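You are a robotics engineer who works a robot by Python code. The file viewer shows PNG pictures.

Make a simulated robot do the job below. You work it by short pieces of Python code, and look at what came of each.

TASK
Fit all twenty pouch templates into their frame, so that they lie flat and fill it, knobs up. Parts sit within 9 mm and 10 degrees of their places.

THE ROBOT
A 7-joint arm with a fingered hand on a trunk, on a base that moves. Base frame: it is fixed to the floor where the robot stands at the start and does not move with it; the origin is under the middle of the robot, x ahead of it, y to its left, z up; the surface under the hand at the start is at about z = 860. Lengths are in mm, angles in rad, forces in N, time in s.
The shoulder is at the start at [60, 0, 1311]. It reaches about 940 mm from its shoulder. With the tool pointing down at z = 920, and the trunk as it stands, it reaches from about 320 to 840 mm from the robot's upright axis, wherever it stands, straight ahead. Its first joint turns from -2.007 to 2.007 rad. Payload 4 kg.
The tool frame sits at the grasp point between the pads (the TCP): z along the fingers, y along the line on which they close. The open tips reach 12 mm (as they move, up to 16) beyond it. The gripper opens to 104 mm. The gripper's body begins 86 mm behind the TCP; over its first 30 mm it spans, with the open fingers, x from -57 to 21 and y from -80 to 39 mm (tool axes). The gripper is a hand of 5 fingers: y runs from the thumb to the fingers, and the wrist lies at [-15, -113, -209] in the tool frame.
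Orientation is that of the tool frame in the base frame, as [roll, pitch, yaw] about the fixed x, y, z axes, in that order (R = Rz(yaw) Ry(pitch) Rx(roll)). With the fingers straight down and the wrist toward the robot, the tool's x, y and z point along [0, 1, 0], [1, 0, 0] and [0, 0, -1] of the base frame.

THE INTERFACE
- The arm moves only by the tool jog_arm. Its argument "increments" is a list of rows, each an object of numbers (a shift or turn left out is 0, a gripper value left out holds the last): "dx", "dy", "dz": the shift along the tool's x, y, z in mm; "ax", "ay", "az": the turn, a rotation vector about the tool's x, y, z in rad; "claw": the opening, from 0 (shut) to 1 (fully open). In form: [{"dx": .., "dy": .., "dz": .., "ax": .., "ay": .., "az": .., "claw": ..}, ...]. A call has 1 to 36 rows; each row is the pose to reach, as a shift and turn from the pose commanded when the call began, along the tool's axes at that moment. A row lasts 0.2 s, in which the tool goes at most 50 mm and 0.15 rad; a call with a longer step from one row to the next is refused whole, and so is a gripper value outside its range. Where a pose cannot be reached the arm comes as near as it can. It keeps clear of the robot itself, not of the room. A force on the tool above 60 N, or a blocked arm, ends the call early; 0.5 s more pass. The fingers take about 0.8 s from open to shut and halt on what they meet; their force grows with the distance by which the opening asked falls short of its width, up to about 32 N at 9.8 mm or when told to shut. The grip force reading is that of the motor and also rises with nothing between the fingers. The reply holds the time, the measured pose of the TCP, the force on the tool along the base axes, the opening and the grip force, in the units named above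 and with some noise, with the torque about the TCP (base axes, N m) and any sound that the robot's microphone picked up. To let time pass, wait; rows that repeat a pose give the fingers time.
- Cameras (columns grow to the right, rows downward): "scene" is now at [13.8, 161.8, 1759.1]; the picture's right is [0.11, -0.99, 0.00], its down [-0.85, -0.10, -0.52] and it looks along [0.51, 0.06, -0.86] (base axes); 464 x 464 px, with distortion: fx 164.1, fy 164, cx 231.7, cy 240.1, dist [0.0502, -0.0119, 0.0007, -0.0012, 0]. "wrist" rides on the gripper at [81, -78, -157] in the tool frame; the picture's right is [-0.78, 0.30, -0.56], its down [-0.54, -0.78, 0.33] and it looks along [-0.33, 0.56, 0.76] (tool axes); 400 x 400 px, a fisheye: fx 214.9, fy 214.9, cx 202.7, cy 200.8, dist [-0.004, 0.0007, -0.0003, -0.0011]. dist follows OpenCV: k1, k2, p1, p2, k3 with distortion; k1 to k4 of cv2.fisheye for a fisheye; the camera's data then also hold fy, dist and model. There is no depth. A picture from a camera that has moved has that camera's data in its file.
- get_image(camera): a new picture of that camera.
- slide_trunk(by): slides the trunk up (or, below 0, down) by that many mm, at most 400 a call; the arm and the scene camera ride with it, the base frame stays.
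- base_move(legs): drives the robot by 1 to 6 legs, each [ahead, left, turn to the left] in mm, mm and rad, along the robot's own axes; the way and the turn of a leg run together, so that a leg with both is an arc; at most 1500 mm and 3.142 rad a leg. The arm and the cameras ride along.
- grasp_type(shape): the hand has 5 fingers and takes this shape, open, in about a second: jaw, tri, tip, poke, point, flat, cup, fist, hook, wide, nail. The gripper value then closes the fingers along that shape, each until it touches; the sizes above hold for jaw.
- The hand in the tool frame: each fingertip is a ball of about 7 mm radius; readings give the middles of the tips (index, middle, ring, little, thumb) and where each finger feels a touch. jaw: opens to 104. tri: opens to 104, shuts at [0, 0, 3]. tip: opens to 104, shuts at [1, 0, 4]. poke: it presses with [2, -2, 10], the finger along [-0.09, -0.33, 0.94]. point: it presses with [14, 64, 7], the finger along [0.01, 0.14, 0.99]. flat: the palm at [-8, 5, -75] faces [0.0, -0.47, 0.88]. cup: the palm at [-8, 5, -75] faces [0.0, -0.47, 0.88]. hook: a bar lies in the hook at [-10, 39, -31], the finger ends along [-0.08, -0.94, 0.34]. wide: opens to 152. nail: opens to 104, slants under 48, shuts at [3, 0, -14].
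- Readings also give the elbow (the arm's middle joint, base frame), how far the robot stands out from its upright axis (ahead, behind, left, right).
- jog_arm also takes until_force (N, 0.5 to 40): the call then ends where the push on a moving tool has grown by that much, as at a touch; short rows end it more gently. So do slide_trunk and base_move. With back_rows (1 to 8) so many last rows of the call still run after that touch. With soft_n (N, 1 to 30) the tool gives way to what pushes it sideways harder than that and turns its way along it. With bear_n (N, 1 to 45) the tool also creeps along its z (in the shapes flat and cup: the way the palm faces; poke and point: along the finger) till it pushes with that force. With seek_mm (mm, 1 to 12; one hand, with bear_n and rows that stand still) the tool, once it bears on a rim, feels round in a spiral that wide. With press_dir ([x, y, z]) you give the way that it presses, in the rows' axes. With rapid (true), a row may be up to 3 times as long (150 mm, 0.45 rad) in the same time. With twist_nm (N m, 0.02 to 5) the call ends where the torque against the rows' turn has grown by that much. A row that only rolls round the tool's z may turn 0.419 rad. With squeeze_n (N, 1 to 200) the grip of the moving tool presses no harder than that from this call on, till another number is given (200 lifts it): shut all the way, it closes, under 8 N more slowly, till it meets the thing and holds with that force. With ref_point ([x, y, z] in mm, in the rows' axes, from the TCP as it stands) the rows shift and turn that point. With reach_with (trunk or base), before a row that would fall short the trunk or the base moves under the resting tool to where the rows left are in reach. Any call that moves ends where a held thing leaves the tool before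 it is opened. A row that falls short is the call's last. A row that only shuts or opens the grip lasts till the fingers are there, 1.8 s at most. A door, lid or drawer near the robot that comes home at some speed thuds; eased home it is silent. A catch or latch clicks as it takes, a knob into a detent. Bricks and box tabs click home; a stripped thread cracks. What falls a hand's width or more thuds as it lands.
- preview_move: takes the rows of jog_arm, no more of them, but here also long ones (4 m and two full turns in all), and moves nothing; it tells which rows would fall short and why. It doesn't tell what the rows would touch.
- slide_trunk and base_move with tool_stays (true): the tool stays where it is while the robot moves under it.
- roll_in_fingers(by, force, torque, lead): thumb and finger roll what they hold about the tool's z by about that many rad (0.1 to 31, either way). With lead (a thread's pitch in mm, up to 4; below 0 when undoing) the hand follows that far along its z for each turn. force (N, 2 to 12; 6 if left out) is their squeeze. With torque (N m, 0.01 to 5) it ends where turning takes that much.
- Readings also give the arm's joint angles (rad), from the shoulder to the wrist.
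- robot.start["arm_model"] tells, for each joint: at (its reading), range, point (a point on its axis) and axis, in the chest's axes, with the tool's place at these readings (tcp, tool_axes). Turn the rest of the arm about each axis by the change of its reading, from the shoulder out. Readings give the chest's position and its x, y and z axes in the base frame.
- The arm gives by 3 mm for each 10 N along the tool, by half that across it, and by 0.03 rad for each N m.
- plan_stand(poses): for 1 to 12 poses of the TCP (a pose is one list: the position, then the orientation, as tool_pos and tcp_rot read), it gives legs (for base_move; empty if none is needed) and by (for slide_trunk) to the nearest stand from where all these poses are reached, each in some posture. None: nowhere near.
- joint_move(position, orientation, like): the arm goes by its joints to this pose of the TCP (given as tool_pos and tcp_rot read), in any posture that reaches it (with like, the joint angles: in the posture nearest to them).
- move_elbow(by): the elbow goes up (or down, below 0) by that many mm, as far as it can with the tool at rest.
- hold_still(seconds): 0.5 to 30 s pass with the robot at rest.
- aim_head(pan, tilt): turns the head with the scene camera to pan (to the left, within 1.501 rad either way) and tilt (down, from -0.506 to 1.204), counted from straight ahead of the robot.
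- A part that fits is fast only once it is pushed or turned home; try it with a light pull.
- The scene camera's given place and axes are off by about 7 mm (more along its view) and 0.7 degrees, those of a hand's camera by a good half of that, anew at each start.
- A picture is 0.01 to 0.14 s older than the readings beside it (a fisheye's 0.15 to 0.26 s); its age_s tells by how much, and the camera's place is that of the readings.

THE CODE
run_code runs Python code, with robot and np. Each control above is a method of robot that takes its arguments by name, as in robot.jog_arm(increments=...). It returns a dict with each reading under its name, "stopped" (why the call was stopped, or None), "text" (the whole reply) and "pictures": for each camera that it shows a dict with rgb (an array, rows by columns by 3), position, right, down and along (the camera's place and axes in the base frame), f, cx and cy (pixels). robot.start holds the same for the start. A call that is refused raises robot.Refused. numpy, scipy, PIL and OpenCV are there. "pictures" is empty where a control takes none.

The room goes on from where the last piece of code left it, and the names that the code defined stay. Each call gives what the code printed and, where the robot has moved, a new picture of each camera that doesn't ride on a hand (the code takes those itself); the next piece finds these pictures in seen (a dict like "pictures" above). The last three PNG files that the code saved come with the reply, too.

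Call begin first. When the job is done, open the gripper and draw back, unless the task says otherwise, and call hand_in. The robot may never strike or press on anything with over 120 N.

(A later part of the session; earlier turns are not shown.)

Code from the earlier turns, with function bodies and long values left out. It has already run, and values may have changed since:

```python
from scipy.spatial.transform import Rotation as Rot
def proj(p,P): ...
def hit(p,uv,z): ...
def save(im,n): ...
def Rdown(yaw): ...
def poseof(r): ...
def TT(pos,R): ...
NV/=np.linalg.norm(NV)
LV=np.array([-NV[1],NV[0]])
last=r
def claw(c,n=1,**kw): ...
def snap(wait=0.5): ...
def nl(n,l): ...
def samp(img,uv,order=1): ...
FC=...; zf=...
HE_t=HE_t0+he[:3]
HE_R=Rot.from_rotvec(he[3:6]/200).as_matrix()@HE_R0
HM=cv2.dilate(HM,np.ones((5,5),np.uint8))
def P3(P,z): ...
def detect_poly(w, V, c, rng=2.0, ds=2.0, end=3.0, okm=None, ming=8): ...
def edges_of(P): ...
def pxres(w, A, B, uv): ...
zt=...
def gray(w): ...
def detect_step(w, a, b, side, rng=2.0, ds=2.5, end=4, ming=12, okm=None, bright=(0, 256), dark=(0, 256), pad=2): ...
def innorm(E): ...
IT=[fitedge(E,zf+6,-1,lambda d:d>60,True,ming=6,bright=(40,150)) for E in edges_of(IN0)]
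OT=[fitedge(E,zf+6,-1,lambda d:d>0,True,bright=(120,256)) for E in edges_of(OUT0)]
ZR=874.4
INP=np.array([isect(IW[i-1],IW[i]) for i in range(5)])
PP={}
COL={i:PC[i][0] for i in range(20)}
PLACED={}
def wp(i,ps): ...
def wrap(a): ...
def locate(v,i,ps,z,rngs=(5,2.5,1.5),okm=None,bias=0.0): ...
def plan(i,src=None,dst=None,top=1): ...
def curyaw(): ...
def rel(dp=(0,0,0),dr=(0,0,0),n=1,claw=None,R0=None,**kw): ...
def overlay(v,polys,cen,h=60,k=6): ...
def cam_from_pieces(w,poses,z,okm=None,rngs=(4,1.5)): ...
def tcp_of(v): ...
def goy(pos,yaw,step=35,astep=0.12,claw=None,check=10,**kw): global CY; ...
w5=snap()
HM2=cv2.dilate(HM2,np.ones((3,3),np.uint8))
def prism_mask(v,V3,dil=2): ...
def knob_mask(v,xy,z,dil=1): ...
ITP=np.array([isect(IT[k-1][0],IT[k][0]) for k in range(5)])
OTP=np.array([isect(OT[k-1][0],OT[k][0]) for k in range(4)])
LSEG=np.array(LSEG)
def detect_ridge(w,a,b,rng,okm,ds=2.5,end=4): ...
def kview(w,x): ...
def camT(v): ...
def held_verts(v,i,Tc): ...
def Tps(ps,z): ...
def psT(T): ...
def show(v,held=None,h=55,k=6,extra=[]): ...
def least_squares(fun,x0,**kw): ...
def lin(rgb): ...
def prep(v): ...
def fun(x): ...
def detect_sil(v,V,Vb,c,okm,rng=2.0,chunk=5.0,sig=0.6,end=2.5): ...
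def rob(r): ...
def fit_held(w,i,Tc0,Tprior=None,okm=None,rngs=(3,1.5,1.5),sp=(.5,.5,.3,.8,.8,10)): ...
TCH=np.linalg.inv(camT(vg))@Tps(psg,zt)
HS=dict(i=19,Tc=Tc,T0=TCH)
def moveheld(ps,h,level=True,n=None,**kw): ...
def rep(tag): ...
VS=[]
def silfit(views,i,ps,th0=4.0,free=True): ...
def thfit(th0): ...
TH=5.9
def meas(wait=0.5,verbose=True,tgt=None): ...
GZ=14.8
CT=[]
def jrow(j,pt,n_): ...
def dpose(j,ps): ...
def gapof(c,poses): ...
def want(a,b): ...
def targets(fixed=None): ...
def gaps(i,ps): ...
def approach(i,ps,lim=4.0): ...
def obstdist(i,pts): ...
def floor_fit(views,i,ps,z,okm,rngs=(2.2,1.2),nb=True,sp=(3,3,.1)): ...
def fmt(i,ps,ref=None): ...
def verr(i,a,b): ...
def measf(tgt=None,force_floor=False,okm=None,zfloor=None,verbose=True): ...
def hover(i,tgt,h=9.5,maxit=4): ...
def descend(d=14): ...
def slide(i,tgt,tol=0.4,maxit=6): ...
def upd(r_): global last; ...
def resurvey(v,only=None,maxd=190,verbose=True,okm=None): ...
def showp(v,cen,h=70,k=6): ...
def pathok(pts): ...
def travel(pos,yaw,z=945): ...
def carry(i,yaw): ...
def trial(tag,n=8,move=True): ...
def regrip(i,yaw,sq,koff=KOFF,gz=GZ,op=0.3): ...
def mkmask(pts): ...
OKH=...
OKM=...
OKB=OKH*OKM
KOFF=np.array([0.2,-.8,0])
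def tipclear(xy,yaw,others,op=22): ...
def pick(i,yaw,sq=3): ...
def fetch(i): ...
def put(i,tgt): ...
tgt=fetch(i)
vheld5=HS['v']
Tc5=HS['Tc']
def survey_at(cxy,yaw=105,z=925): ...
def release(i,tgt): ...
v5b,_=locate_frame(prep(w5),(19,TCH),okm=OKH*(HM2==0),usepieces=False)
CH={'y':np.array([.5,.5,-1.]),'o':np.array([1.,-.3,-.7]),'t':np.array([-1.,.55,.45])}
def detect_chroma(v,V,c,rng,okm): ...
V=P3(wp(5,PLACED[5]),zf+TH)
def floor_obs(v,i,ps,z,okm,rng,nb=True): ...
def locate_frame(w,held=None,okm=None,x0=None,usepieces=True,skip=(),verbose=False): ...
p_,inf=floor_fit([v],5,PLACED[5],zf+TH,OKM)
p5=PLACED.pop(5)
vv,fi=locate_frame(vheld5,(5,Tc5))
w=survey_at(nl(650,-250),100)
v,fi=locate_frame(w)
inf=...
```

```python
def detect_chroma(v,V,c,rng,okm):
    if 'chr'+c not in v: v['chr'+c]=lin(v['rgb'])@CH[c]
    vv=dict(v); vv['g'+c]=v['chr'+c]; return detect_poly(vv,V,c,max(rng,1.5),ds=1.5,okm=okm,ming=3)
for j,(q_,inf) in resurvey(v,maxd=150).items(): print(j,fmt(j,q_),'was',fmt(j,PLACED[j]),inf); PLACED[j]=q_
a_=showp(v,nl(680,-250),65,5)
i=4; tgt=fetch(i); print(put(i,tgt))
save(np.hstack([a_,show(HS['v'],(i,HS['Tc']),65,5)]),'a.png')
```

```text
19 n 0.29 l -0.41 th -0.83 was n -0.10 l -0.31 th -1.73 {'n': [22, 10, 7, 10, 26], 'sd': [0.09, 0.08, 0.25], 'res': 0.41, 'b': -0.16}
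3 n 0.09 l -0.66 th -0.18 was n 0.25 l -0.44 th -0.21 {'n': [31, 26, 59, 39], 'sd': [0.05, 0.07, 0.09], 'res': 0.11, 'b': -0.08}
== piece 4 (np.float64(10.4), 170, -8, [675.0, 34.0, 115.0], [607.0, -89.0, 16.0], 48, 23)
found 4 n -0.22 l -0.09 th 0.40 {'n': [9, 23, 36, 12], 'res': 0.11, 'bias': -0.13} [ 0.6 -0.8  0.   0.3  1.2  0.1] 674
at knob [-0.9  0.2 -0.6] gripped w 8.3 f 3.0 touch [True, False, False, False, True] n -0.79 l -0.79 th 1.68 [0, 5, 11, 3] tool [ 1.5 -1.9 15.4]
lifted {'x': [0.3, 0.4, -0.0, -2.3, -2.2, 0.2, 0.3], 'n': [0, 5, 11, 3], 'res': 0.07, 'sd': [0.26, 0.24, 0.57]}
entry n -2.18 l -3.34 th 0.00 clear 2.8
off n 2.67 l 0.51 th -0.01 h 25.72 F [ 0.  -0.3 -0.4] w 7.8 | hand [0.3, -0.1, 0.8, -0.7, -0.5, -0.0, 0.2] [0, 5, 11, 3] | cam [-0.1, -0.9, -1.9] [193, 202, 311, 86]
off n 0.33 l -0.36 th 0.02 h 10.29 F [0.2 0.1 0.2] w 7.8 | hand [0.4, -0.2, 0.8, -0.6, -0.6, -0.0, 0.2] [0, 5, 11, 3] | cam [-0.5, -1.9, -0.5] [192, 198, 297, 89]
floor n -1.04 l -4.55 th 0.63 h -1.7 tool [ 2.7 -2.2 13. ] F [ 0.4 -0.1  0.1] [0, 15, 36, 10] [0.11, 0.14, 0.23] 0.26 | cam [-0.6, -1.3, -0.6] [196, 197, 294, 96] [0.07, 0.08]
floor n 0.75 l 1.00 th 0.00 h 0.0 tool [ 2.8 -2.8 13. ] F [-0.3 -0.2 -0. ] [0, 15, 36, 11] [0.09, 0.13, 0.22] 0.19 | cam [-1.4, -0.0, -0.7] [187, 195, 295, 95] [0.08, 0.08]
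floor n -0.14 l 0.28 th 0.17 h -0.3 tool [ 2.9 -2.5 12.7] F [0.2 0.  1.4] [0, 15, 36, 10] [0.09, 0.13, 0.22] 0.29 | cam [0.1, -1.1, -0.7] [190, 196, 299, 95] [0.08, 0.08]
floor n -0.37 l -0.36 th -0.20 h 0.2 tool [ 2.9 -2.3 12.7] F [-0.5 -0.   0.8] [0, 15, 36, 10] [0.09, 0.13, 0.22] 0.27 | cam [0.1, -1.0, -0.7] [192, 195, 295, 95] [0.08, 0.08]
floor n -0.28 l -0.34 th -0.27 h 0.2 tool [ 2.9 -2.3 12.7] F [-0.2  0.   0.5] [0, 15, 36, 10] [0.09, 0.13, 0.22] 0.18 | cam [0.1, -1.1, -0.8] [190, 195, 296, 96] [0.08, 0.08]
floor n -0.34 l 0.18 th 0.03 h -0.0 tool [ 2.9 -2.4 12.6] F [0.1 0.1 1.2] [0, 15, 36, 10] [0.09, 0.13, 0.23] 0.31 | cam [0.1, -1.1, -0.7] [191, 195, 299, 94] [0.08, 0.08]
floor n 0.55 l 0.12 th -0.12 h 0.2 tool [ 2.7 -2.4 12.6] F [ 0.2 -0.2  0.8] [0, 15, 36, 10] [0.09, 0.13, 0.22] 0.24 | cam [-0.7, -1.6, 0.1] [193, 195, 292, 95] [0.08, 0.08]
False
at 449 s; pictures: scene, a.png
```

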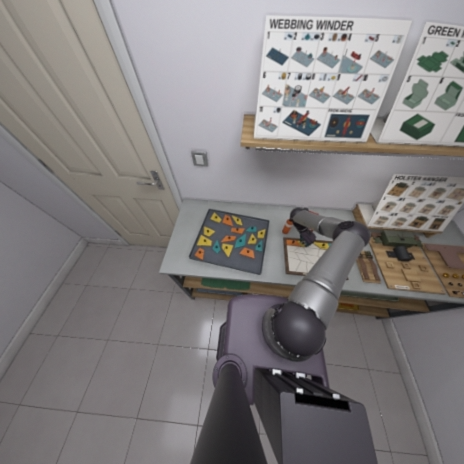

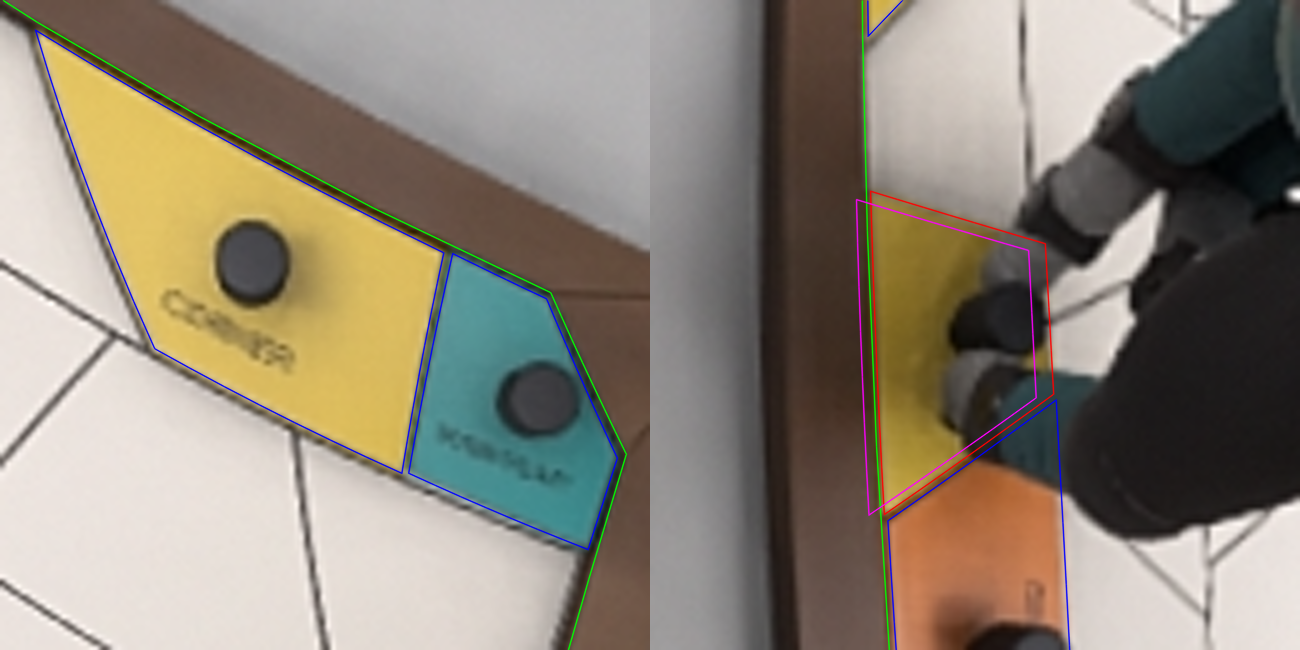

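```python
def intrusion(i,ps,tgt):
    d=dpose(i,ps)-dpose(i,tgt); o=[0.]
    for a,b,pt,n_,g in CT:
        if i in (a,b):
            j=b if a==i else a
            if j>=0 and j not in PLACED: o.append(jrow(i,pt,n_*(1 if a==i else -1))@d)
    return max(o)
def good(i,ps,tgt): e=verr(i,ps,tgt); return e<.45 or (e<.9 and intrusion(i,ps,tgt)<.3)
def slide(i,tgt,maxit=7):
    ps=psT(HS['T'])
    for k in range(maxit):
        F=np.array(last['mean force'])
        if good(i,ps,tgt) and HS['T'][2,3]-zf-TH<0.6: return True
        if np.hypot(F[0],F[1])>3 and k>0: print('side force'); return False
        t2=tgt.copy()
        if verr(i,ps,tgt)<1.5: t2=ps+(tgt-ps)*.85; t2[2]=ps[2]+wrap(tgt[2]-ps[2])*.85
        moveheld(t2,max(F[2]-.6,0)*.3,level=False,n=max(1,int(verr(i,ps,tgt)/1.5))); ps=measf(tgt)
    return good(i,ps,tgt)
v=release(4,tgt); a_=showp(v,tgt,65,5)
i=13; tgt=fetch(i); ok=put(i,tgt); print(ok)
save(np.hstack([a_,show(HS['v'],(i,HS['Tc']),65,5)]),'a.png')
```

```text
released 4 n 0.16 l 0.42 th -0.46 (held: n 0.55 l 0.12 th -0.12) {'n': [17, 23, 36, 26], 'sd': [0.06, 0.09, 0.18], 'res': 0.19, 'b': -0.13} {-1: [0.7, 0.2], 5: [1.1, 0.8]}
== piece 13 (np.float64(0.05), 145, 52, [454.0, 35.0, 146.0], [534.0, -24.0, 40.0], 20, 21)
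found 13 n -0.01 l 0.13 th -0.10 {'n': [21, 39, 14, 23], 'res': 0.08, 'bias': 0.0} [-0.  -0.5 -0.  -0.2  0.4 -0.2] 833
at knob [-0.  -0.1 -0.9] gripped w 12.0 f 3.6 touch [True, False, False, False, True] n 1.17 l 1.76 th -0.55 [2, 4, 4, 7] tool [ 0.8  1.1 15.7]
lifted {'x': [-0.1, 0.0, 0.2, 0.5, -0.8, -0.2, 0.1], 'n': [2, 3, 4, 7], 'res': 0.05, 'sd': [0.18, 0.26, 0.57]}
entry n -3.36 l -1.24 th 0.00 clear 4.0
off n 1.00 l -1.24 th -5.45 h 26.22 F [-0.2  0.1 -0.5] w 10.2 | hand [0.1, 0.2, 0.8, 0.4, -0.4, -5.8, 0.1] [2, 3, 4, 7] | cam [-0.1, -0.9, -1.1] [361, 186, 50, 79]
off n -0.09 l 0.04 th 4.76 h 10.20 F [-0.2 -0.   0.1] w 11.6 | hand [-0.5, 0.0, 1.0, 1.0, 0.8, -0.8, 0.1] [2, 3, 4, 7] | cam [0.1, 0.7, -2.0] [367, 146, 55, 79]
off n -0.10 l 0.05 th 0.24 h 9.51 F [ 0.2 -0.  -0.3] w 11.6 | hand [-0.6, -0.0, 0.9, 1.1, 1.1, -0.7, 0.1] [2, 3, 4, 7] | cam [0.0, 0.6, -1.9] [341, 158, 48, 80]
floor n -3.08 l -0.06 th -1.69 h -1.2 tool [ 1.2 -0.3 13.6] F [ 0.1 -0.3  0.5] [7, 10, 14, 23] [0.14, 0.13, 0.33] 0.25 | cam [-1.6, -0.7, -1.2] [321, 125, 43, 84] [0.04, 0.06]
floor n -0.59 l 0.65 th -0.21 h 0.2 tool [ 1.1 -0.2 13.6] F [-0.4 -0.2  0.2] [7, 8, 14, 23] [0.11, 0.13, 0.31] 0.22 | cam [-1.7, -0.7, -0.9] [332, 142, 44, 83] [0.04, 0.06]
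floor n 0.41 l 0.22 th -0.33 h 0.2 tool [ 1.4 -0.5 13.6] F [-0.3 -0.3  0. ] [8, 10, 14, 23] [0.1, 0.12, 0.26] 0.15 | cam [-1.0, -1.6, -0.5] [329, 120, 41, 81] [0.04, 0.06]
True
at 486 s; pictures: scene, a.png
```

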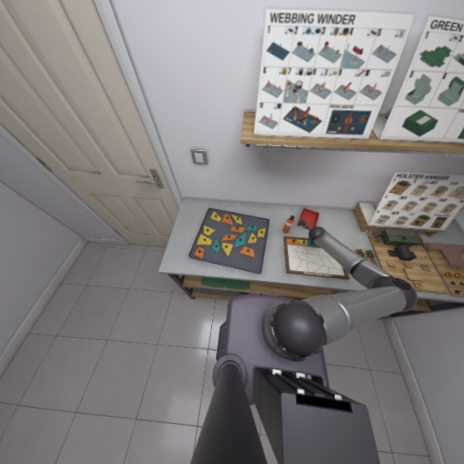

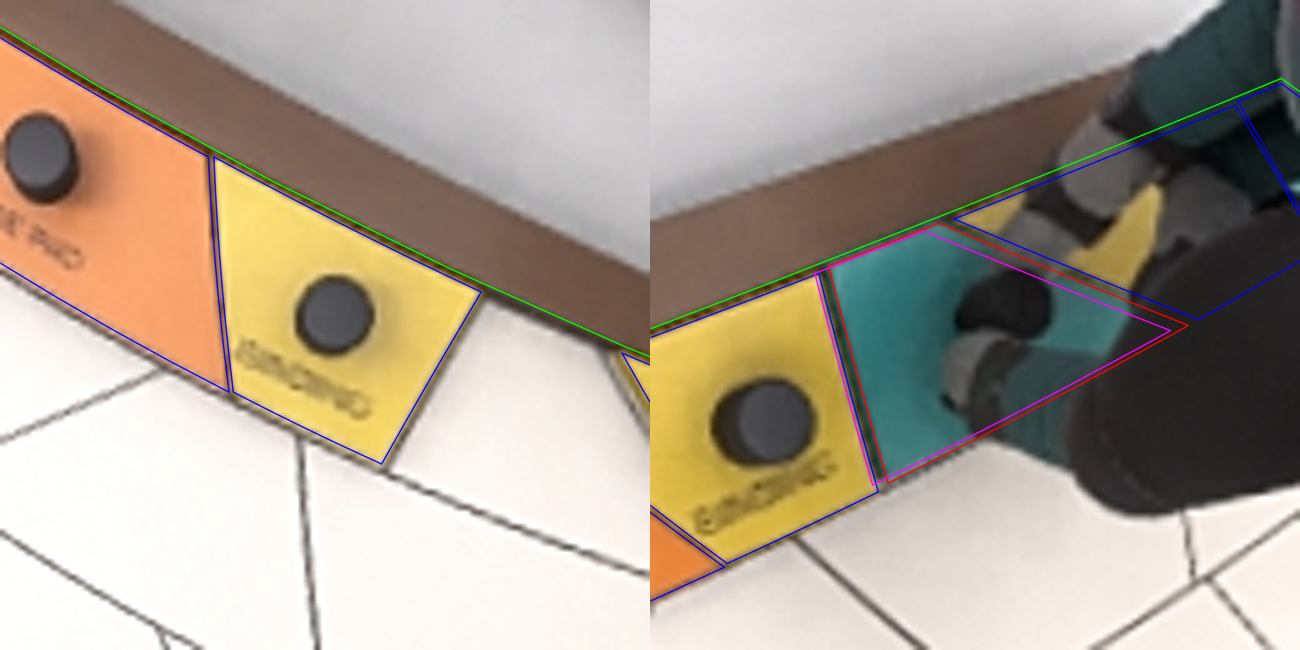

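```python
def do(i):
    global tgt
    tgt=fetch(i); ok=put(i,tgt)
    if not ok or HS['hi']['res']>.6:
        save(show(HS['v'],(i,HS['Tc']),65,7),'a.png'); raise Exception('check placement')
    return release(i,tgt)
v=release(13,tgt); ims=[showp(v,tgt,80,4)]
for i in (18,7):
    v=do(i); ims.append(showp(v,tgt,80,4))
save(np.hstack(ims[1:]),'a.png'); save(ims[0],'b.png')
```

```text
released 13 n 0.24 l -0.33 th -0.20 (held: n 0.41 l 0.22 th -0.33) {'n': [52, 36, 14, 23], 'sd': [0.06, 0.07, 0.13], 'res': 0.19, 'b': 0.01} {3: [1.9, 2.0], 4: [2.9, 2.7], -1: [0.4, 0.3]}
  moved? 5 n -0.05 l 0.54 th 0.29 {'n': [17, 26, 22, 0], 'sd': [0.14, 0.14, 0.28], 'res': 0.17, 'b': 0.02}
== piece 18 (np.float64(0.1), 190, 32, [527.0, 39.0, 260.0], [563.0, -32.0, 145.0], 69, 36)
found 18 n -0.03 l 0.05 th 0.05 {'n': [5, 36, 36, 29], 'res': 0.07, 'bias': -0.07} [ 0.5  0.1 -0.6  0.4 -0.4 -0.1] 392
at knob [-0.5 -0.1  0.2] gripped w 4.9 f 3.3 touch [True, False, False, False, True] n -0.58 l 0.93 th 2.86 [0, 6, 11, 7] tool [ 1.4  0.1 14.6]
Traceback (most recent call last):
  File "code58", line 10, in <module>
    v=do(i); ims.append(showp(v,tgt,80,4))
  File "code58", line 4, in do
    tgt=fetch(i); ok=put(i,tgt)
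  File "code52", line 33, in fetch
    pl=plan(i,dst=targets()[i])[0]; print('== piece',i,pl); pick(i,np.radians(pl[1])); return carry(i,np.radians(pl[2]))
                                                            ~~~~^^^^^^^^^^^^^^^^^^^^^
  File "code52", line 28, in pick
    if not (5<last['width']<15 and last['finger_force']>1.5): raise Exception('odd grip')
                                                              ^^^^^^^^^^^^^^^^^^^^^^^^^^^
Exception: odd grip
at 506 s; pictures: scene
```

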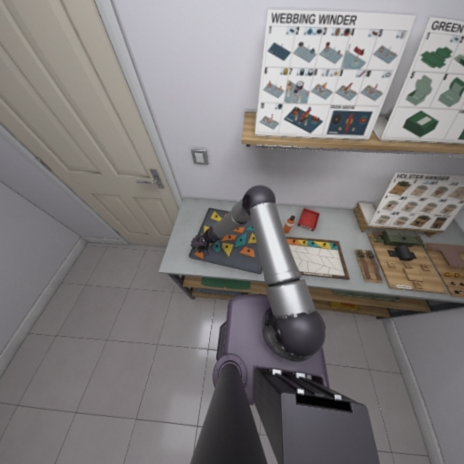

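```python
w=prep(snap()); print(last['width'],last['finger_force'],last['fingertips'],last['touch'])
v=dict(HS['vg'],rgb=w['rgb']); save(overlay(v,[(held_verts(v,18,HS['Tc']),(255,0,0))],tcp_of(v)[0]-[0,0,14],50,9),'a.png')
```

```text
4.9 2.9 [[0.0, 12.4, 4.9], [-8.5, -2.7, -52.4], [-25.0, -7.4, -60.3], [-36.1, -7.0, -65.9], [-0.2, -11.9, 2.7]] [[0.6, 6.4, 5.9], None, None, None, [1.2, -5.5, 4.2]]
at 506 s; pictures: scene, a.png
```

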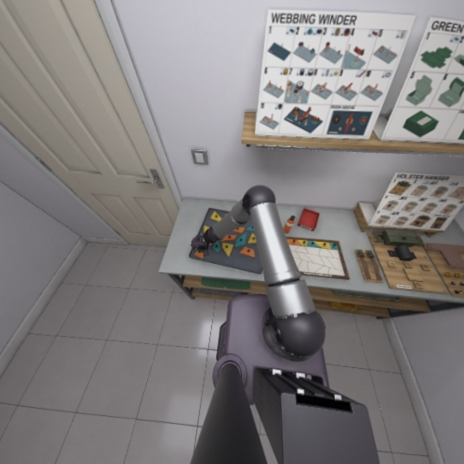

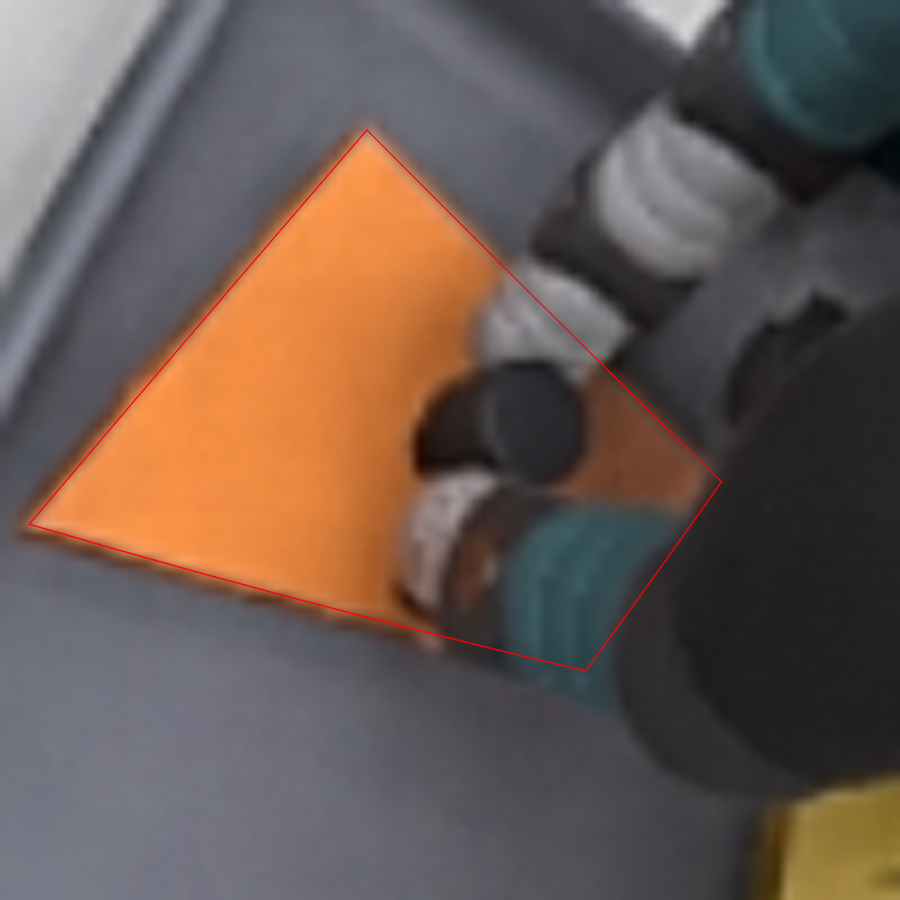

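```python
def tipd(): t=np.array(last['fingertips']); return np.linalg.norm(t[0]-t[4])
def lift(i):
    Tc=HS['Tc']; rel((0,0,10),n=2); w=prep(snap(1.0)); Tc2,hi=fit_held(w,i,Tc,Tc,sp=(.35,.35,.7,2,2,10)); HS['Tc']=Tc2; print('lifted',hi)
    if hi.get('fail') or max(abs(np.array(hi['x'][3:5])))>3.5 or hi['res']>.3: raise Exception('piece tilted or lost')
    rel((0,0,50),n=3); PP.pop(i)
def pick(i,yaw,sq=3):
    if tipd()<40: claw(0.3)
    travel([*PP[i][:2],910],yaw)
    oth={j:PP[j] for j in PP}
    for k in range(3):
        w=prep(snap()); v,x,n_=cam_from_pieces(w,oth,zt); ps,info=locate(v,i,PP[i],zt,rngs=(4,2,1.5))
        if ps is None: raise Exception('piece not found')
        tp,tR=tcp_of(v); tg=np.r_[ps[:2],zt+GZ]-Rdown(yaw)@KOFF; d=tg-tp
        if k==0: print('found',i,fmt(i,ps,PP[i]),info,x.round(1),n_)
        if k>0 and np.linalg.norm(d[:2])<.7 and abs(d[2])<.9: break
        if k==2: break
        rel(d,Rot.from_matrix(Rdown(yaw)@tR.T).as_rotvec(),n=3 if k==0 else 1)
    r_=claw(0,1,squeeze_n=sq)
    for k in range(3):
        w=prep(snap())
        if last['finger_force']>1.5 and tipd()<31: break
    v=dict(w,position=v['position'],right=v['right'],down=v['down'],along=v['along'])
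    p2,hi=floor_fit([v],i,ps,zt,OKH,rngs=(3,1.5),nb=False,sp=(1,1,.1)); Tc=np.linalg.inv(camT(v))@Tps(p2,zt); HS.update(i=i,Tc=Tc,T0=Tc,vg=v,Tg=Tc)
    print('at knob',d.round(1),'tips %.1f'%tipd(),'f',last['finger_force'],fmt(i,p2,ps),hi['n'],'tool',(TT(HE_t,HE_R)@Tc)[:3,3].round(1))
    if not (21<tipd()<31 and last['finger_force']>1.5 and last.get('touch') and last['touch'][0] and last['touch'][4]): raise Exception('odd grip')
    lift(i)
def finish(i):
    ok=put(i,tgt)
    if not ok or HS['hi']['res']>.6:
        save(show(HS['v'],(i,HS['Tc']),65,7),'a.png'); raise Exception('check placement')
    return release(i,tgt)
KOFF=np.array([0.3,-.5,0]); GZ=14.3
i=18; lift(i); tgt=carry(i,np.radians(32)); v=finish(i); ims=[showp(v,tgt,80,4)]
i=7; v=do(i); ims.append(showp(v,tgt,80,4))
save(np.hstack(ims),'a.png')
```

```text
lifted {'x': [0.1, -0.1, -0.2, 1.1, 1.3, -0.2, -0.1], 'n': [0, 6, 11, 7], 'res': 0.06, 'sd': [0.16, 0.26, 0.28]}
entry n -2.71 l 2.94 th 0.00 clear 3.6
off n 2.01 l 1.70 th -1.77 h 25.53 F [-0.2  0.  -0.1] w 4.0 | hand [0.4, -0.0, -1.1, 0.1, 0.1, -2.3, -0.0] [0, 6, 11, 7] | cam [-1.5, 0.7, -0.3] [284, 173, 79, 149]
off n -0.87 l 1.05 th -0.07 h 9.41 F [-0.  -0.2 -0.2] w 4.7 | hand [0.2, 0.1, -1.0, 0.4, -0.1, -2.2, 0.0] [0, 6, 11, 7] | cam [1.0, -0.7, 0.2] [267, 168, 79, 146]
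off n 0.01 l 0.17 th 0.81 h 9.26 F [0.1 0.1 0. ] w 4.9 | hand [0.1, 0.1, -1.2, 0.3, 0.5, -1.4, -0.0] [0, 6, 11, 7] | cam [-0.3, -0.4, -1.2] [261, 176, 79, 145]
floor n -2.96 l 2.70 th 1.23 h -1.2 tool [ 1.9 -0.2 14.6] F [-0.3 -0.1  0.9] [0, 6, 36, 21] [0.13, 0.2, 0.32] 0.2 | cam [-0.5, -0.8, -0.2] [243, 157, 90, 143] [0.05, 0.05]
floor n 0.16 l 0.86 th 1.50 h 0.0 tool [ 2.1  0.1 14.6] F [0.1 0.2 0.4] [0, 8, 36, 22] [0.1, 0.13, 0.23] 0.33 | cam [-0.9, -0.6, -0.5] [239, 156, 90, 144] [0.05, 0.05]
floor n 0.17 l 0.01 th -1.08 h -0.0 tool [ 2.4  0.  14.6] F [ 0.3 -0.3  0.2] [0, 12, 36, 22] [0.1, 0.11, 0.22] 0.52 | cam [-1.1, -0.3, -0.5] [237, 154, 90, 142] [0.05, 0.05]
floor n 0.04 l -0.48 th -0.12 h 0.0 tool [ 2.6 -0.4 14.6] F [-0.4  0.6  0.7] [0, 6, 36, 22] [0.1, 0.14, 0.22] 0.28 | cam [-0.9, -0.6, -0.3] [238, 157, 90, 137] [0.05, 0.05]
released 18 n -0.50 l -0.15 th 0.14 (held: n 0.04 l -0.48 th -0.12) {'n': [17, 36, 36, 39], 'sd': [0.07, 0.07, 0.15], 'res': 0.29, 'b': 0.05} {3: [1.7, 1.6], -1: [0.4, 0.5], 19: [1.5, 2.2]}
  moved? 3 n 0.55 l -0.02 th 0.48 {'n': [31, 26, 53, 40], 'sd': [0.04, 0.07, 0.08], 'res': 0.13, 'b': -0.14}
== piece 7 (np.float64(4.51), 205, 21, [672.0, 92.0, 66.0], [504.0, -65.0, 38.0], 36, 24)
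found 7 n -0.05 l -0.12 th -0.13 {'n': [3, 26, 44, 19], 'res': 0.07, 'bias': -0.1} [ 0.  -1.2 -1.3 -0.3 -0.  -0.1] 718
at knob [-0.2  0.5 -0.5] tips 26.0 f 2.7 n 0.43 l -0.01 th -0.12 [0, 3, 13, 7] tool [-0.  -0.2 14.8]
lifted {'x': [0.0, 0.2, -0.2, -1.4, -1.3, 0.5, 0.1], 'n': [0, 3, 13, 6], 'res': 0.05, 'sd': [0.23, 0.24, 0.36]}
entry n -2.61 l -3.01 th 0.00 clear 3.6
off n -1.03 l -1.39 th 0.16 h 26.38 F [-0.3  0.2 -0.3] w 9.7 | hand [-0.2, 0.3, 0.5, -0.4, -0.3, 0.5, 0.1] [0, 3, 13, 7] | cam [-1.7, -2.5, -0.4] [72, 214, 216, 148]
off n 0.02 l 0.05 th 0.13 h 10.12 F [-0.2  0.  -0.5] w 9.7 | hand [-0.6, 0.3, 0.8, 0.1, 0.2, 0.5, 0.1] [0, 3, 13, 7] | cam [-0.4, -0.5, -1.7] [68, 222, 200, 142]
floor n -1.81 l -3.10 th -0.16 h -1.9 tool [ 0.5 -0.9 12.1] F [0.1 0.3 1. ] [1, 8, 17, 17] [0.1, 0.12, 0.22] 0.27 | cam [0.3, -2.2, -0.4] [73, 224, 210, 142] [0.06, 0.07]
floor n -0.23 l -0.22 th -0.11 h 0.3 tool [ 0.5 -0.9 12.1] F [-0.3  0.1 -0.4] [1, 8, 34, 17] [0.09, 0.12, 0.17] 0.2 | cam [0.9, -1.9, -1.8] [63, 223, 207, 142] [0.06, 0.08]
released 7 n -0.19 l -0.22 th -0.18 (held: n -0.23 l -0.22 th -0.11) {'n': [20, 32, 43, 22], 'sd': [0.06, 0.07, 0.14], 'res': 0.12, 'b': -0.07} {5: [1.3, 1.4], -1: [0.9, 0.8]}
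at 578 s; pictures: scene, a.png
```

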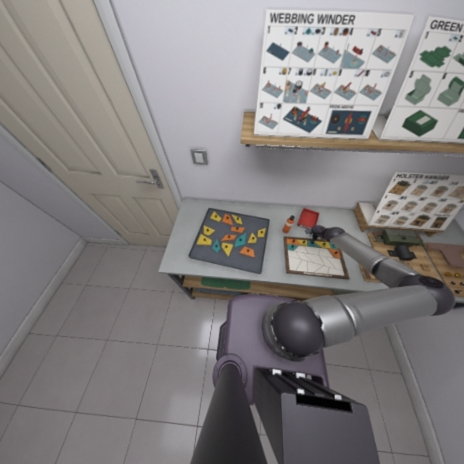

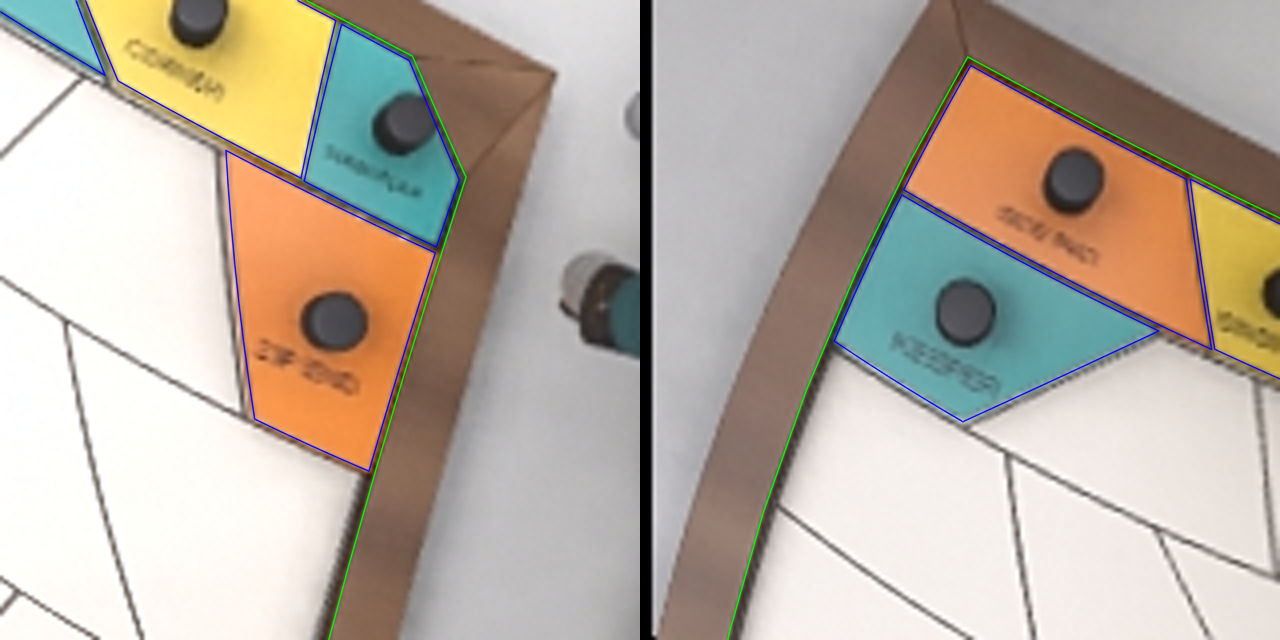

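```python
ims=[]
for i in (12,17,9):
    v=do(i); ims.append(showp(v,tgt,80,4)); save(np.hstack(ims[-2:]),'a.png')
```

```text
== piece 12 (np.float64(1.38), 40, 143, [532.0, -74.0, 140.0], [543.0, 63.0, 63.0], 37, 22)
found 12 n 0.16 l -0.01 th -0.04 {'n': [52, 9, 10, 32], 'res': 0.1, 'bias': -0.1} [-0.4 -0.4  0.8 -0.4 -0.1 -0.2] 715
at knob [-0.3  0.   0. ] tips 22.7 f 3.3 n -0.47 l 0.46 th 0.59 [16, 3, 0, 8] tool [-0.1 -1.3 14.3]
lifted {'x': [-0.1, -0.0, 0.1, -0.2, -0.1, -0.6, 0.1], 'n': [16, 4, 2, 8], 'res': 0.07, 'sd': [0.26, 0.26, 0.51]}
entry n -2.97 l -1.35 th 0.00 clear 4.0
off n -1.17 l -1.24 th -2.87 h 22.51 F [ 0.2 -0.4 -0.1] w 7.4 | hand [-0.4, 0.2, -4.3, -0.2, 0.8, -3.6, -0.1] [15, 3, 0, 8] | cam [1.1, 0.1, -0.1] [322, 259, 124, 222]
off n 0.60 l -0.42 th -3.33 h 7.41 F [-0.5  0.2 -0.2] w 7.4 | hand [-0.7, -0.2, -5.7, -0.6, 0.7, -6.6, -0.0] [15, 4, 0, 8] | cam [0.4, 0.3, -1.1] [304, 240, 122, 223]
off n 0.29 l -0.30 th -0.23 h 9.93 F [-0.  -0.1 -0. ] w 7.4 | hand [-0.8, -0.3, -5.7, -0.7, 0.5, -6.8, 0.0] [16, 4, 0, 8] | cam [-0.2, -0.4, 0.6] [304, 243, 121, 219]
floor n -2.88 l -0.54 th 0.75 h -0.5 tool [ 1.  -1.5 19.5] F [ 0.4 -0.4  0.2] [52, 14, 0, 27] [0.08, 0.14, 0.13] 0.18 | cam [0.3, -0.6, -0.6] [296, 229, 124, 231] [0.04, 0.04]
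floor n -0.27 l -0.40 th 0.65 h 0.3 tool [ 0.8 -1.9 19.5] F [-0.2 -0.4  0.1] [52, 15, 0, 27] [0.08, 0.12, 0.13] 0.22 | cam [0.0, 0.6, -0.5] [298, 222, 125, 233] [0.04, 0.04]
floor n -0.05 l 0.18 th -0.91 h -0.3 tool [ 1.4 -2.3 19.1] F [ 0.1 -0.5  0.9] [52, 15, 0, 27] [0.07, 0.12, 0.13] 0.21 | cam [-0.1, -0.9, -0.2] [296, 220, 123, 223] [0.04, 0.04]
floor n -0.43 l 0.63 th -1.28 h 0.2 tool [ 1.9 -2.4 19.1] F [-0.2  0.1 -0.1] [52, 15, 0, 27] [0.07, 0.12, 0.13] 0.23 | cam [-0.1, -0.9, -0.2] [300, 217, 125, 221] [0.04, 0.04]
floor n 0.44 l -0.62 th -1.42 h -0.5 tool [ 1.3 -2.2 18.7] F [0.5 0.1 1.4] [52, 15, 0, 26] [0.07, 0.12, 0.13] 0.18 | cam [1.2, -0.3, -0.5] [296, 217, 122, 223] [0.04, 0.04]
floor n -0.39 l -0.08 th 2.46 h 0.5 tool [ 1.4 -2.3 18.7] F [0.2 0.1 0.2] [52, 15, 0, 27] [0.08, 0.12, 0.13] 0.22 | cam [1.6, 0.4, -1.0] [296, 215, 122, 230] [0.04, 0.04]
floor n -0.39 l 0.28 th 2.13 h 0.2 tool [ 1.3 -2.1 18.8] F [ 0.  -0.3  2. ] [52, 14, 0, 27] [0.08, 0.12, 0.13] 0.2 | cam [1.6, 0.4, -0.9] [297, 218, 122, 230] [0.04, 0.04]
floor n 0.46 l -0.51 th -0.12 h 0.3 tool [ 1.3 -2.3 18.8] F [-0.1  0.2  0.9] [52, 15, 0, 27] [0.07, 0.12, 0.13] 0.17 | cam [0.9, 0.3, -0.4] [302, 220, 122, 228] [0.04, 0.04]
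Traceback (most recent call last):
  File "code61", line 4, in <module>
    v=do(i); ims.append(showp(v,tgt,80,4)); save(np.hstack(ims[-2:]),'a.png')
  File "code58", line 6, in do
    save(show(HS['v'],(i,HS['Tc']),65,7),'a.png'); raise Exception('check placement')
                                                   ^^^^^^^^^^^^^^^^^^^^^^^^^^^^^^^^^^
Exception: check placement
at 614 s; pictures: scene, a.png
```

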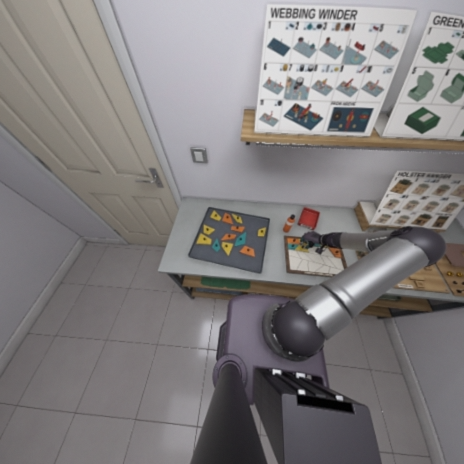

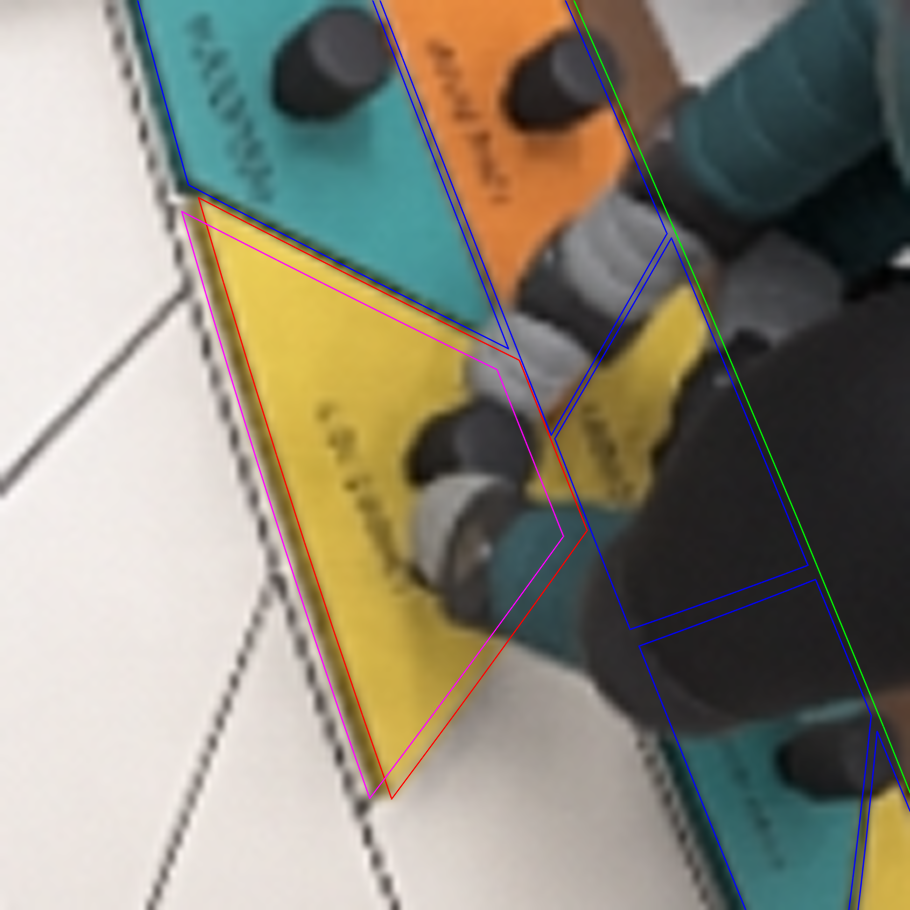

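```python
v=release(12,tgt); a_=showp(v,tgt,80,4)
def lift(i):
    Tc=HS['Tc']; rel((0,0,10),n=2); w=prep(snap(0.5)); Tc2,hi=fit_held(w,i,Tc,Tc,sp=(.35,.35,.7,2,2,10)); HS['Tc']=Tc2; print('lifted',hi)
    if hi.get('fail') or max(abs(np.array(hi['x'][3:5])))>3.5 or hi['res']>.3: raise Exception('piece tilted or lost')
    rel((0,0,35),n=2); PP.pop(i)
def carry(i,yaw):
    tgt=targets()[i]; ap,cl=approach(i,tgt); Th=TT(HE_t,HE_R)@HS['Tc']
    y=psT(Tps(ap,0)@np.linalg.inv(Th))[2]; y=yaw+wrap(y-yaw); travel([*ap[:2],zf+TH+GZ+24],y,z=930); claw(0,1,squeeze_n=3.2); return tgt
def fetch(i):
    pl=plan(i,dst=targets()[i])[0]; print('== piece',i,pl); pick(i,np.radians(pl[1]),5.5); return carry(i,np.radians(pl[2]))
i=17; v=do(i); save(np.hstack([a_,showp(v,tgt,80,4)]),'a.png')
```

```text
released 12 n 0.69 l -0.48 th -0.71 (held: n 0.46 l -0.51 th -0.12) {'n': [52, 31, 15, 32], 'sd': [0.06, 0.09, 0.15], 'res': 0.22, 'b': -0.1} {4: [0.8, 0.8], 5: [0.3, 0.4], 7: [0.5, 1.0]}
  moved? 5 n 0.24 l 0.45 th 0.21 {'n': [53, 26, 31, 21], 'sd': [0.04, 0.07, 0.11], 'res': 0.33, 'b': -0.35}
  moved? 13 n 0.34 l 0.51 th -0.11 {'n': [34, 4, 14, 23], 'sd': [0.08, 0.1, 0.28], 'res': 0.24, 'b': -0.24}
  moved? 7 n 0.46 l 0.52 th 0.10 {'n': [20, 32, 44, 22], 'sd': [0.06, 0.06, 0.13], 'res': 0.25, 'b': -0.35}
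== piece 17 (np.float64(0.87), 185, 18, [467.0, 66.0, 169.0], [528.0, -56.0, 45.0], 58, 25)
found 17 n 0.16 l 0.20 th 0.08 {'n': [16, 22, 59, 30], 'res': 0.07, 'bias': -0.11} [ 0.5 -0.3 -1.1 -0.1  0.2  0.1] 309
at knob [-0.1 -0.2  0.2] tips 24.1 f 5.4 n -0.21 l -1.03 th -1.42 [3, 5, 18, 9] tool [ 0.4 -1.7 14.1]
lifted {'x': [0.1, 0.1, 0.1, 0.0, 0.3, 0.0, 0.1], 'n': [2, 5, 18, 9], 'res': 0.06, 'sd': [0.16, 0.22, 0.18]}
entry n -2.44 l -3.16 th 0.00 clear 2.8
off n -1.21 l 3.75 th -0.64 h 18.94 F [-0.   0.  -0.3] w 6.7 | hand [-0.6, 0.8, -3.8, 1.2, 1.4, -0.6, -0.1] [3, 5, 18, 9] | cam [-0.2, -0.3, -0.7] [159, 221, 111, 361]
off n -0.75 l -0.00 th 0.49 h 8.16 F [-0.1 -0.2 -0.6] w 6.7 | hand [-0.5, 0.6, -4.4, 2.4, 2.6, -0.4, -0.1] [3, 5, 18, 9] | cam [-1.1, -0.8, -1.3] [161, 190, 86, 357]
off n 1.15 l -0.80 th -4.21 h 9.74 F [ 0.3 -0.1 -0.1] w 5.9 | hand [0.1, 0.4, -4.6, 2.7, 1.9, -4.6, -0.1] [3, 4, 18, 9] | cam [-0.2, -1.7, -1.2] [161, 184, 86, 354]
off n -0.05 l 0.87 th 1.00 h 9.08 F [ 0.1 -0.2 -0.2] w 5.9 | hand [-0.2, 0.7, -4.8, 1.9, 1.9, -3.5, -0.1] [3, 4, 18, 9] | cam [-0.6, -1.3, -1.2] [167, 202, 57, 354]
off n -0.76 l 0.37 th 4.90 h 9.74 F [ 0.2 -0.1 -0.5] w 8.3 | hand [-0.6, 1.0, -4.1, 2.4, 2.4, 1.4, 0.0] [3, 4, 18, 9] | cam [-0.1, -1.0, -2.0] [167, 205, 88, 354]
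floor n -2.21 l -3.66 th 0.05 h -0.0 tool [ 0.7 -2.3 18.3] F [ 0.2 -0.1  0.8] [5, 14, 58, 31] [0.08, 0.12, 0.14] 0.22 | cam [1.0, -1.3, -1.1] [169, 186, 87, 358] [0.04, 0.05]
floor n -0.73 l -0.33 th 2.32 h 0.2 tool [ 0.1 -2.2 18.3] F [0.2 0.2 0.4] [4, 15, 58, 31] [0.06, 0.12, 0.12] 0.51 | cam [-0.4, -1.9, 0.2] [165, 191, 53, 343] [0.04, 0.06]
floor n -0.33 l 0.04 th 1.53 h -0.2 tool [-0.2 -2.3 18.1] F [-0.4  0.   1.8] [5, 14, 59, 31] [0.06, 0.11, 0.1] 0.3 | cam [-0.6, -0.1, -0.7] [165, 184, 58, 349] [0.04, 0.06]
floor n 0.19 l 0.17 th -0.50 h 0.5 tool [-0.  -2.4 18.1] F [-0.1  0.1 -0. ] [4, 14, 59, 31] [0.06, 0.11, 0.1] 0.23 | cam [-0.6, -0.1, -0.6] [162, 176, 82, 351] [0.04, 0.06]
released 17 n 0.03 l 0.42 th -0.85 (held: n 0.19 l 0.17 th -0.50) {'n': [34, 32, 59, 31], 'sd': [0.05, 0.08, 0.1], 'res': 0.42, 'b': -0.14} {4: [0.2, 0.4], 12: [0.9, 1.2], 13: [1.2, 2.0]}
  moved? 4 n 0.55 l -0.28 th 0.69 {'n': [17, 23, 27, 26], 'sd': [0.06, 0.07, 0.18], 'res': 0.23, 'b': -0.25}
  moved? 18 n 0.16 l 0.00 th -0.57 {'n': [17, 19, 0, 37], 'sd': [0.2, 0.14, 0.23], 'res': 0.23, 'b': -0.0}
  moved? 12 n -0.50 l 1.40 th 1.25 {'n': [39, 31, 15, 23], 'sd': [0.07, 0.08, 0.19], 'res': 0.19, 'b': -0.11}
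at 662 s; pictures: scene, a.png
```

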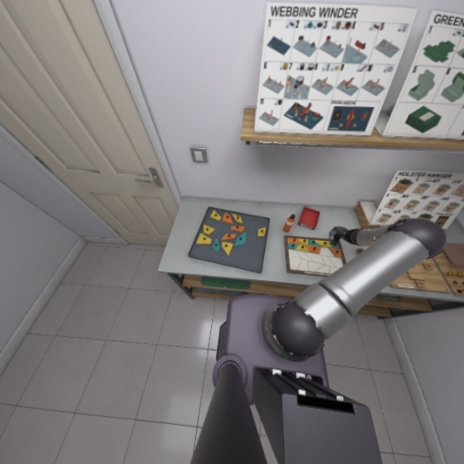

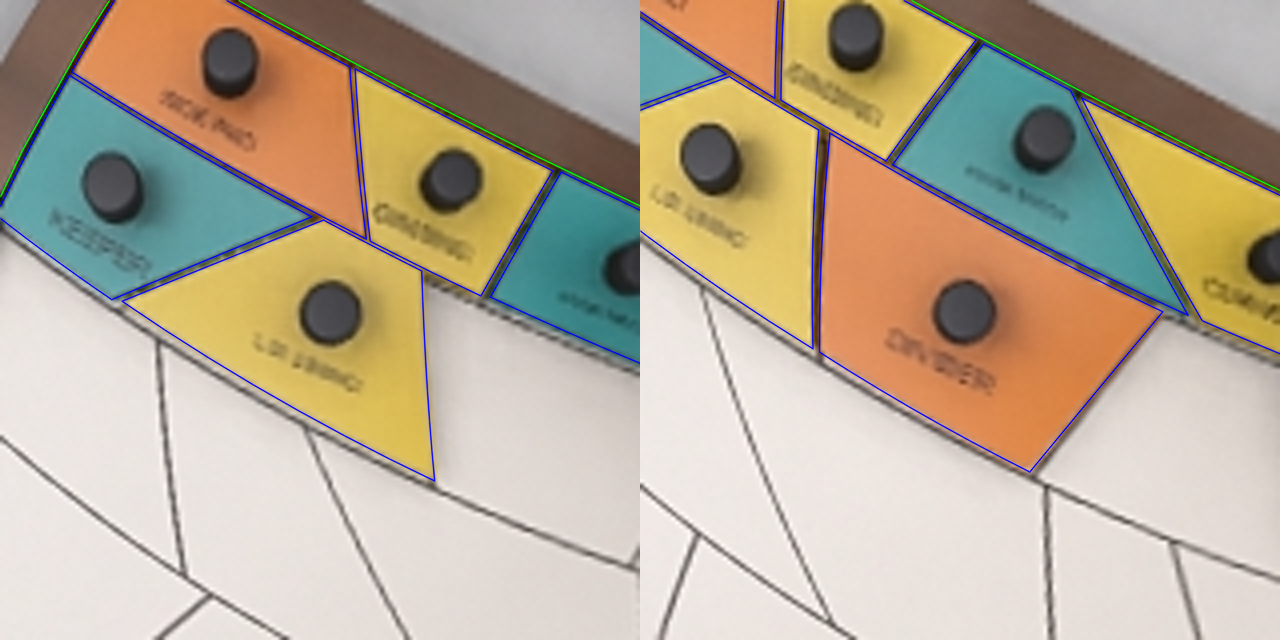

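```python
i=9; pl=plan(i,dst=targets()[i])[0]; print(pl)
_lift=lift
def lift(i): rel((0,0,6),n=2)
pick(i,np.radians(pl[1]),2.0); lift=_lift
def trial(tag,n=8):
    o=[]
    for k in range(n):
        rel((0,0,3*(-1)**k),(0,0,0.03*(-1)**(k//2)))
        w=prep(snap(1.0)); Tc,hi=fit_held(w,HS['i'],HS['Tc'],HS['T0'],sp=(.35,.35,1.2,2,2,10)); HS['Tc']=Tc
        o.append([hi['x'][5],hi['x'][2],hi['x'][3],hi['x'][4],last['width'],last['finger_force'],round(tipd(),1)])
    print(tag); print(np.array(o).T)
trial('2N',16)
```

```text
(np.float64(0.32), 185, 22, [635.0, 45.0, 189.0], [545.0, -46.0, 98.0], 62, 17)
found 9 n -0.14 l 0.01 th -0.03 {'n': [32, 23, 22, 32], 'res': 0.07, 'bias': -0.12} [-0.7 -0.5  0.5  0.   0.9 -0.2] 703
at knob [0.1 0.4 0.4] tips 27.1 f 1.7 n -0.66 l -2.56 th 0.19 [4, 5, 7, 10] tool [ 0.4 -2.8 13.9]
2N
[[-0.5 -0.4 -0.2 -0.3 -0.2 -0.5 -0.5 -0.3 -0.4 -0.4 -0.2 -0.3 -0.1 -0.4 -0.3 -0.1]
 [ 0.3  0.4  0.4  0.4  0.4  0.4  0.4  0.3  0.4  0.4  0.3  0.4  0.3  0.4  0.4  0.3]
 [ 0.4  1.   1.   1.   1.   0.9  0.6  0.8  0.8  1.1  0.9  1.   0.9  1.2  1.   0.9]
 [-0.8 -1.1 -1.2 -1.1 -1.2 -0.8 -0.8 -1.  -1.  -1.1 -1.  -1.2 -1.1 -1.1 -1.2 -1.3]
 [ 9.8  9.8  9.8  9.8  9.8  9.8  9.8  9.8  9.8  9.8  9.8  9.8  9.8  9.8  9.8  9.8]
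 [ 2.4  2.4  1.8  2.2  2.3  2.3  1.9  1.7  2.4  2.4  2.6  1.8  1.3  1.8  2.   2.1]
 [27.1 27.1 27.1 27.1 27.1 27.1 27.1 27.1 27.1 27.1 27.1 27.1 27.1 27.1 27.1 27.1]]
at 701 s; pictures: scene
```

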